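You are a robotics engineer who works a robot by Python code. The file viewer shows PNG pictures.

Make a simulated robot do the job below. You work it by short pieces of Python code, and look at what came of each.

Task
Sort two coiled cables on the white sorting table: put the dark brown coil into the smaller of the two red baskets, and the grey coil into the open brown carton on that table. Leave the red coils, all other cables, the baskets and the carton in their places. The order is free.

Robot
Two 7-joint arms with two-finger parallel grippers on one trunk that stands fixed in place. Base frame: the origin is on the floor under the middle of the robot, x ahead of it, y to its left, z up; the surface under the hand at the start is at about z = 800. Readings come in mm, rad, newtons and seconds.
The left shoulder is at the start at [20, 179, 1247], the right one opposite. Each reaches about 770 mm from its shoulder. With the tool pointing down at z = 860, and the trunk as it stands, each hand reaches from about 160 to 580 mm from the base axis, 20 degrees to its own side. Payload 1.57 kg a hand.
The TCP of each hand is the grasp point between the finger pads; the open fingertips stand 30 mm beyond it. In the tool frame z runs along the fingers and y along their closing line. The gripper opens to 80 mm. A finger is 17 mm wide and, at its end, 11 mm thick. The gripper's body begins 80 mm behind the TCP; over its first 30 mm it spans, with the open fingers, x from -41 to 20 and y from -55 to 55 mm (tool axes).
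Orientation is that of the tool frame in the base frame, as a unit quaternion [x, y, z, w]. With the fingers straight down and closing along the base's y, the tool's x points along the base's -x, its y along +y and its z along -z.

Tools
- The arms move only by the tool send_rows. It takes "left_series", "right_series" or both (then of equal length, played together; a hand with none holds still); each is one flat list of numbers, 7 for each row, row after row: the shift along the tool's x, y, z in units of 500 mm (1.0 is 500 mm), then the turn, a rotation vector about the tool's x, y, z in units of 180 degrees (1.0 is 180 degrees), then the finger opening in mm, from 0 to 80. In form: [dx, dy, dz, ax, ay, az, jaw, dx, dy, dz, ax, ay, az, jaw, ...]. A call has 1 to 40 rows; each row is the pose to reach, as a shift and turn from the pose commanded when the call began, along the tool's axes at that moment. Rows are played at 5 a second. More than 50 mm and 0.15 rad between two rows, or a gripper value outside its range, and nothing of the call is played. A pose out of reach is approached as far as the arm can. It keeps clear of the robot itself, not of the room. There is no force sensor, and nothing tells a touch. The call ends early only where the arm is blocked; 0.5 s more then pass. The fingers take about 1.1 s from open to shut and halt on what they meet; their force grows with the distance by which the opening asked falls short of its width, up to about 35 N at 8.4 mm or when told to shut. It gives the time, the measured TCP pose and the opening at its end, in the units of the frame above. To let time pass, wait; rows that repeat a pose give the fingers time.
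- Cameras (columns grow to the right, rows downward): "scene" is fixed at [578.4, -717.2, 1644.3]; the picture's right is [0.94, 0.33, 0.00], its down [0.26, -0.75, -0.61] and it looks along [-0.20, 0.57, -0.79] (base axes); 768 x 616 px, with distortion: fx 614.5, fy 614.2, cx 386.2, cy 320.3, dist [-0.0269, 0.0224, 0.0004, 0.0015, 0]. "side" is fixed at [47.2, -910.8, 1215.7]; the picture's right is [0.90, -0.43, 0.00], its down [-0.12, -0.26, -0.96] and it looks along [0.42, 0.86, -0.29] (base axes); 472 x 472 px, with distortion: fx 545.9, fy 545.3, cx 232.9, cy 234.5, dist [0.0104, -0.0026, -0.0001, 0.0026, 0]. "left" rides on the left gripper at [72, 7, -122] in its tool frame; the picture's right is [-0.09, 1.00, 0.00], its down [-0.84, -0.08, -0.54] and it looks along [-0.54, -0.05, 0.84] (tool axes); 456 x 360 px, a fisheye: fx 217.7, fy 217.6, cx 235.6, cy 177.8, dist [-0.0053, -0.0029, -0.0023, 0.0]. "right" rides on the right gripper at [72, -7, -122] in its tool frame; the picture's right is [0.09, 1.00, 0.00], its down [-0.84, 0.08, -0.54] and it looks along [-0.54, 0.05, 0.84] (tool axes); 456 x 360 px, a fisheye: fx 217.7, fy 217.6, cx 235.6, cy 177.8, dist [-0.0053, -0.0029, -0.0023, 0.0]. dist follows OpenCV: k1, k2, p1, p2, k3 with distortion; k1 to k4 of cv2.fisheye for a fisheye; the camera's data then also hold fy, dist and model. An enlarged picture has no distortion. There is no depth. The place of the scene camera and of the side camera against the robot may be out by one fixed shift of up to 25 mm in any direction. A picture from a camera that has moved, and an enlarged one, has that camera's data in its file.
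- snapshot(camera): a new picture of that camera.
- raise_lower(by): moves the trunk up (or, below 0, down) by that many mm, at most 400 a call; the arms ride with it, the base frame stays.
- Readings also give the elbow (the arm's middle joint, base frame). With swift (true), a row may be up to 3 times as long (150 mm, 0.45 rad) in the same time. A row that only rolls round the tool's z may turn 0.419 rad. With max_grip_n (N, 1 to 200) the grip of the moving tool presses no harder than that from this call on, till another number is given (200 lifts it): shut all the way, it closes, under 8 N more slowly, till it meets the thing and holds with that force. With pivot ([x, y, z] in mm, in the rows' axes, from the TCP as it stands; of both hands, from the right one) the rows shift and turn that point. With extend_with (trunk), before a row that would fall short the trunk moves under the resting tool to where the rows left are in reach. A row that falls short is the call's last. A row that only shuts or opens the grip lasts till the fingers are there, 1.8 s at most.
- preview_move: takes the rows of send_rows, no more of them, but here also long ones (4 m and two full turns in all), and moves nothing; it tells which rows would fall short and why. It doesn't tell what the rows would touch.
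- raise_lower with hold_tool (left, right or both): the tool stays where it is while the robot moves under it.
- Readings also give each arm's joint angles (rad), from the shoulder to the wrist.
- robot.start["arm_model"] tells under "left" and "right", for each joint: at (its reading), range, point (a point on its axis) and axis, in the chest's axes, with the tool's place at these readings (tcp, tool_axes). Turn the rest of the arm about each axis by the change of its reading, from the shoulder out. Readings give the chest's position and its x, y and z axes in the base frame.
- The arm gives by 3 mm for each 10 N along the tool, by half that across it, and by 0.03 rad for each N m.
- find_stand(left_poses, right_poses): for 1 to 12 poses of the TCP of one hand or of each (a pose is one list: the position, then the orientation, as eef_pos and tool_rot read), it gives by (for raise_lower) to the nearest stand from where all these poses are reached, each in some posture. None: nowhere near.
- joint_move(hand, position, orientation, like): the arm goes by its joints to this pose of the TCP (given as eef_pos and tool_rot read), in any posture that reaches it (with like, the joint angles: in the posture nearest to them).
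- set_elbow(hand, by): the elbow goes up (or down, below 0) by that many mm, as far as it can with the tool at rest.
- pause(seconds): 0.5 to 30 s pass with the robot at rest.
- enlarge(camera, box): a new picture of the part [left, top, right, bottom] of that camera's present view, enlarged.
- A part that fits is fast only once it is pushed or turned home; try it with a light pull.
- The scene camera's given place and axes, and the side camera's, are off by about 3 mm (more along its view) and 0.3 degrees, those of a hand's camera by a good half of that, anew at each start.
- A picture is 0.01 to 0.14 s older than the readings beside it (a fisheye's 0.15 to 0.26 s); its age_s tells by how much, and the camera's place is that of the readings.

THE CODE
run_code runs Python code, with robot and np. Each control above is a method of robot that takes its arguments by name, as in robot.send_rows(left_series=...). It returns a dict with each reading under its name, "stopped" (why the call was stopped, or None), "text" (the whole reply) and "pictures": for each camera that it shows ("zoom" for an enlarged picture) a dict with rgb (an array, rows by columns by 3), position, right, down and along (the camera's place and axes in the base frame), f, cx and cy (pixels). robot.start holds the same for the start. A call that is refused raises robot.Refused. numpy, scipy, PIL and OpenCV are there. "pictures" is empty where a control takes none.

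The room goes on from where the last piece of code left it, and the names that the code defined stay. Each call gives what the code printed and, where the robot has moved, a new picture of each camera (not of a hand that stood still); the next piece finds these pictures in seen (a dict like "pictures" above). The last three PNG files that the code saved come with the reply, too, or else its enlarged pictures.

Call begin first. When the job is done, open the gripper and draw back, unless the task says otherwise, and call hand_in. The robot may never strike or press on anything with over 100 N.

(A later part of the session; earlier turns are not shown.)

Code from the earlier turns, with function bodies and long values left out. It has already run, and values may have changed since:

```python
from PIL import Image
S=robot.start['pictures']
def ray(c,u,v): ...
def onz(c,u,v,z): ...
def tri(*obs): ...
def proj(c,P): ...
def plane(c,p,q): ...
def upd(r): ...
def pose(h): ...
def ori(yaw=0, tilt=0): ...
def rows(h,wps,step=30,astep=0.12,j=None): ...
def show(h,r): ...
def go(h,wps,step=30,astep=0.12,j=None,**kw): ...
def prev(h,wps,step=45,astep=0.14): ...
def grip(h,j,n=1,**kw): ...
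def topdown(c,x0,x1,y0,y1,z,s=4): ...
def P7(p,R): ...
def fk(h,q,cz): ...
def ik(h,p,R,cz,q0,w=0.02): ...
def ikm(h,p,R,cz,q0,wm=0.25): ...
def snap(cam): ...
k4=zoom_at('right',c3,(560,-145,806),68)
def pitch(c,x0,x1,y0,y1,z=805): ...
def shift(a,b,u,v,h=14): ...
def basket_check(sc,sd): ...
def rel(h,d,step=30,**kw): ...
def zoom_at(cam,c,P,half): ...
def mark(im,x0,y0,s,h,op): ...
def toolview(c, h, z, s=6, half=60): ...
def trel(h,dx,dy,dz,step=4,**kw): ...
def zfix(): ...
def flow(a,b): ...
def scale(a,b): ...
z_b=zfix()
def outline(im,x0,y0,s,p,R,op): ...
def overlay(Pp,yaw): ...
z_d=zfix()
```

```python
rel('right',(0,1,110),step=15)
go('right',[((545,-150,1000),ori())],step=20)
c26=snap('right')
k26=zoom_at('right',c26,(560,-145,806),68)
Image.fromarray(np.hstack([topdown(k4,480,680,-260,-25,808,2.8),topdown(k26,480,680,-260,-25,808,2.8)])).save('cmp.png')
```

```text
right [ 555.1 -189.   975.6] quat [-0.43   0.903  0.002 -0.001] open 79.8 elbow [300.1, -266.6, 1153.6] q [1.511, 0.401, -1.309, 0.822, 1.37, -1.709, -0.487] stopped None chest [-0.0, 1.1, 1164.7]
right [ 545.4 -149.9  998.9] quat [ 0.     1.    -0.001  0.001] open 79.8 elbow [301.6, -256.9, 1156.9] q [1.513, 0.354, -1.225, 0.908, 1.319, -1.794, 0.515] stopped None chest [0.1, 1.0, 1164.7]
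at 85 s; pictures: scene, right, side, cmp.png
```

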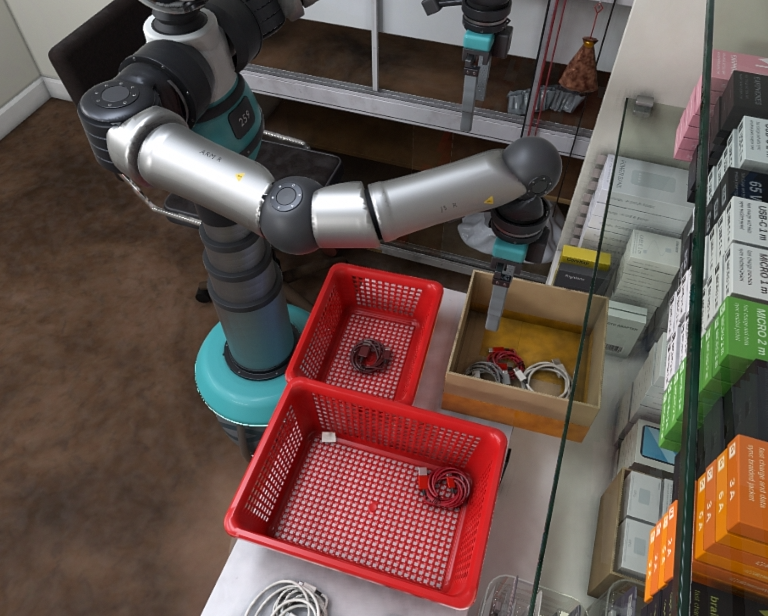

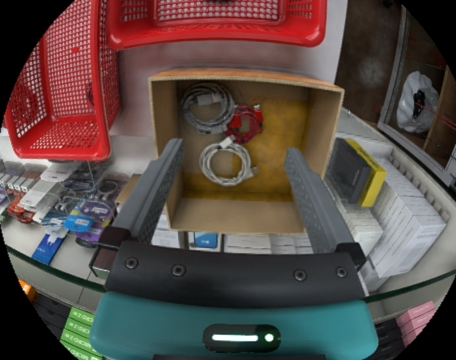

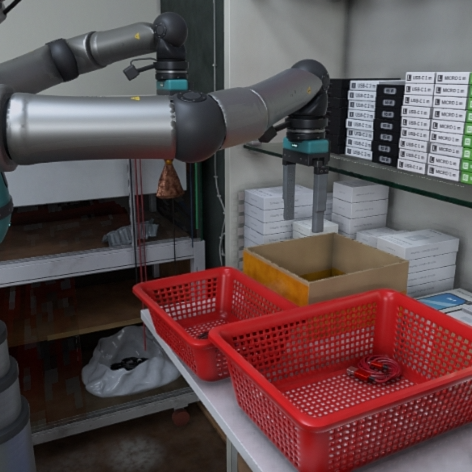

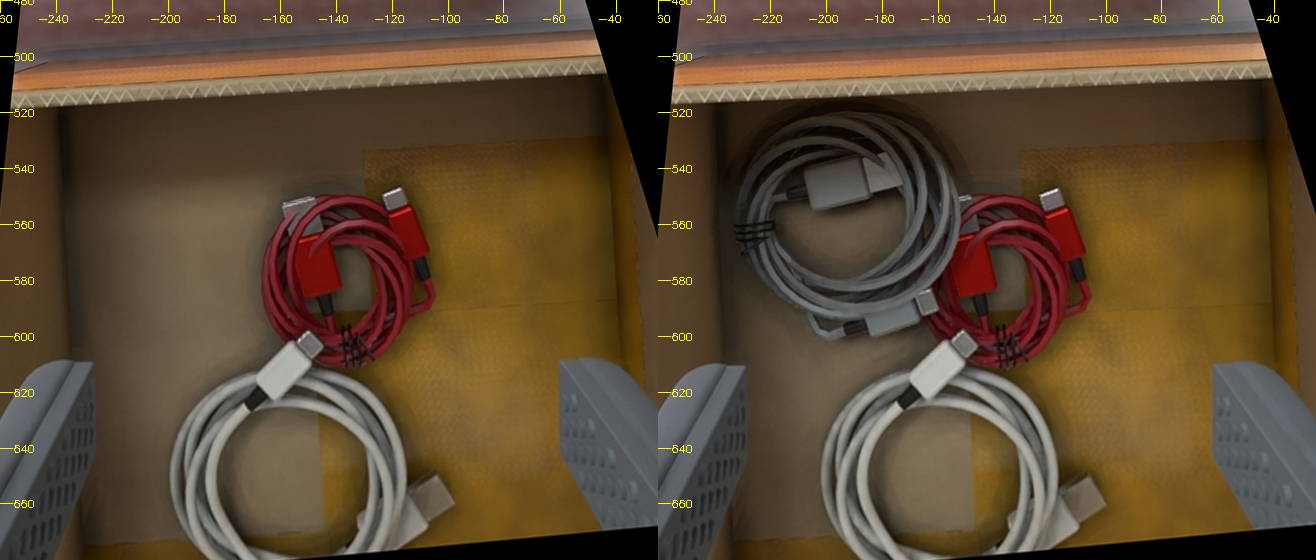

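```python
go('right',[((470,-300,1020),ori()),((390,-430,1030),ori())],step=30)
r=upd(robot.raise_lower(by=85));show('right',r);show('left',r)
upd(robot.pause(seconds=2))
sc=snap('scene');sd=snap('side');basket_check(sc,sd)
print('carton',[shift(S['scene'],sc,u,v,8) for u,v in [(474,271),(606,297),(598,407),(570,385)]],'pile',shift(S['scene'],sc,290,598,10))
cr=snap('right')
f1=robot.enlarge(camera='right',box=[20,40,180,200])
f2=robot.enlarge(camera='scene',box=[220,250,630,616])
```

```text
right [ 388.8 -431.3 1032.6] quat [-0.002  1.     0.    -0.001] open 79.8 elbow [133.8, -447.0, 1155.3] q [1.365, 1.253, -1.025, 1.47, 1.464, -1.913, 0.176] stopped None chest [0.2, 1.1, 1164.7]
right [ 389.6 -429.9 1115.9] quat [-0.002  1.    -0.001 -0.001] open 79.8 elbow [134.4, -449.7, 1239.2] q [1.356, 1.253, -1.018, 1.473, 1.461, -1.911, 0.18] stopped None chest [0.1, -0.6, 1250.4]
left [ 419.9  151.2 1175.3] quat [-0.001  1.     0.     0.   ] open 80.0 elbow [242.1, 350.9, 1334.2] q [1.937, 0.714, -1.628, 1.641, -1.281, 1.733, -2.197] stopped None chest [0.1, -0.6, 1250.4]
scene [[-0.3, -1.4], [-0.3, -1.4], [-0.3, -0.4], [-0.4, -0.8], [0.1, -0.0]]
side [[-0.3, -0.2], [-1.5, -0.6], [-1.7, -0.5], [-0.0, -0.1]]
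carton [[0.0, 0.0], [-0.4, -0.3], [-0.0, 0.1], [-0.0, 0.0]] pile [0.0, -0.0]
at 91 s; pictures: scene, right, left, side, 196_zoom.png, 197_zoom.png
```

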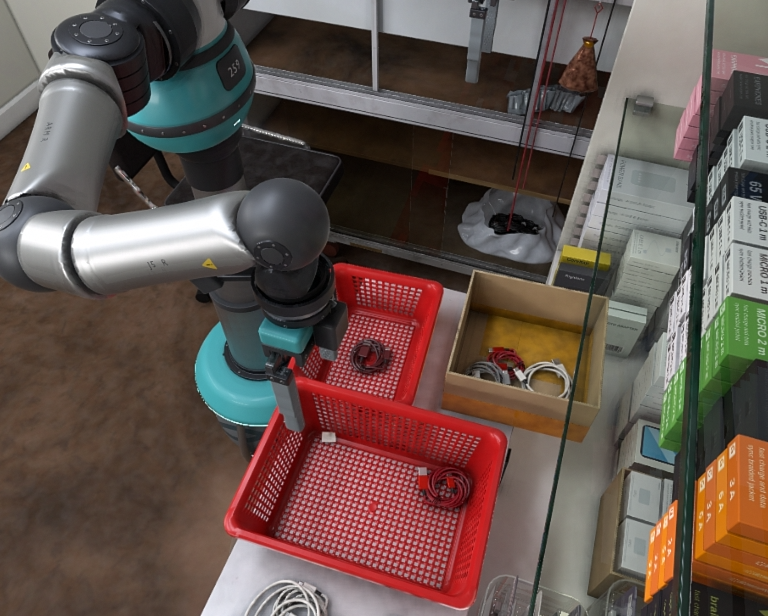

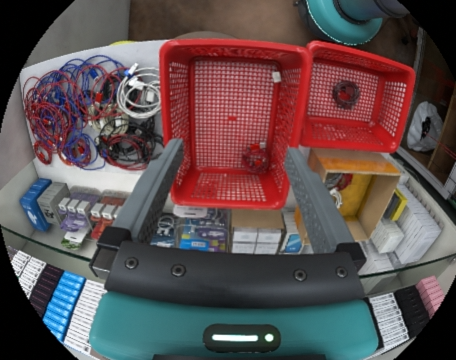

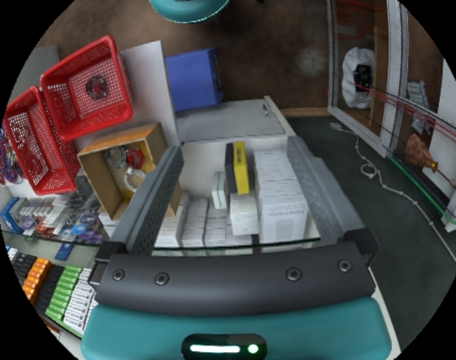

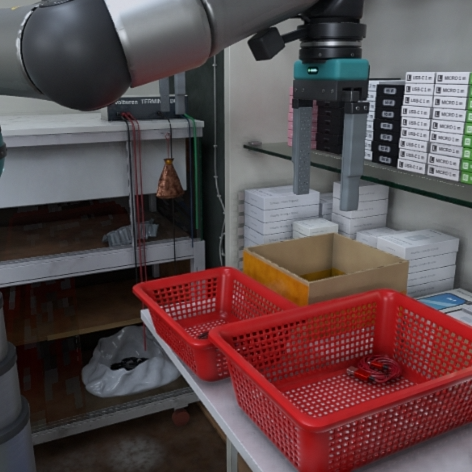

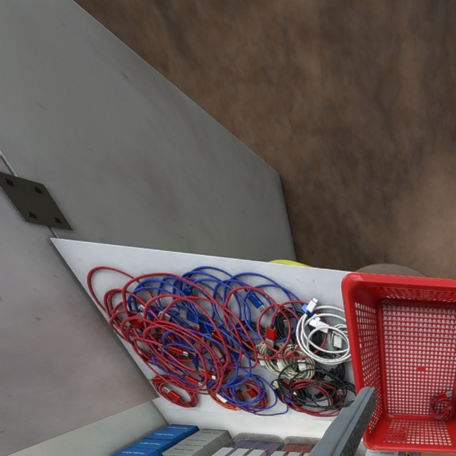

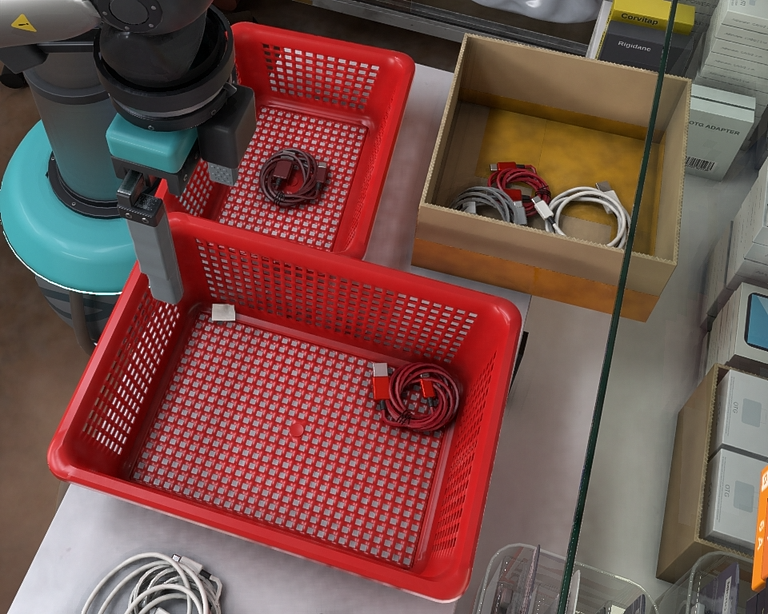

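Request:
hand_in()

```text
Handed in.
```

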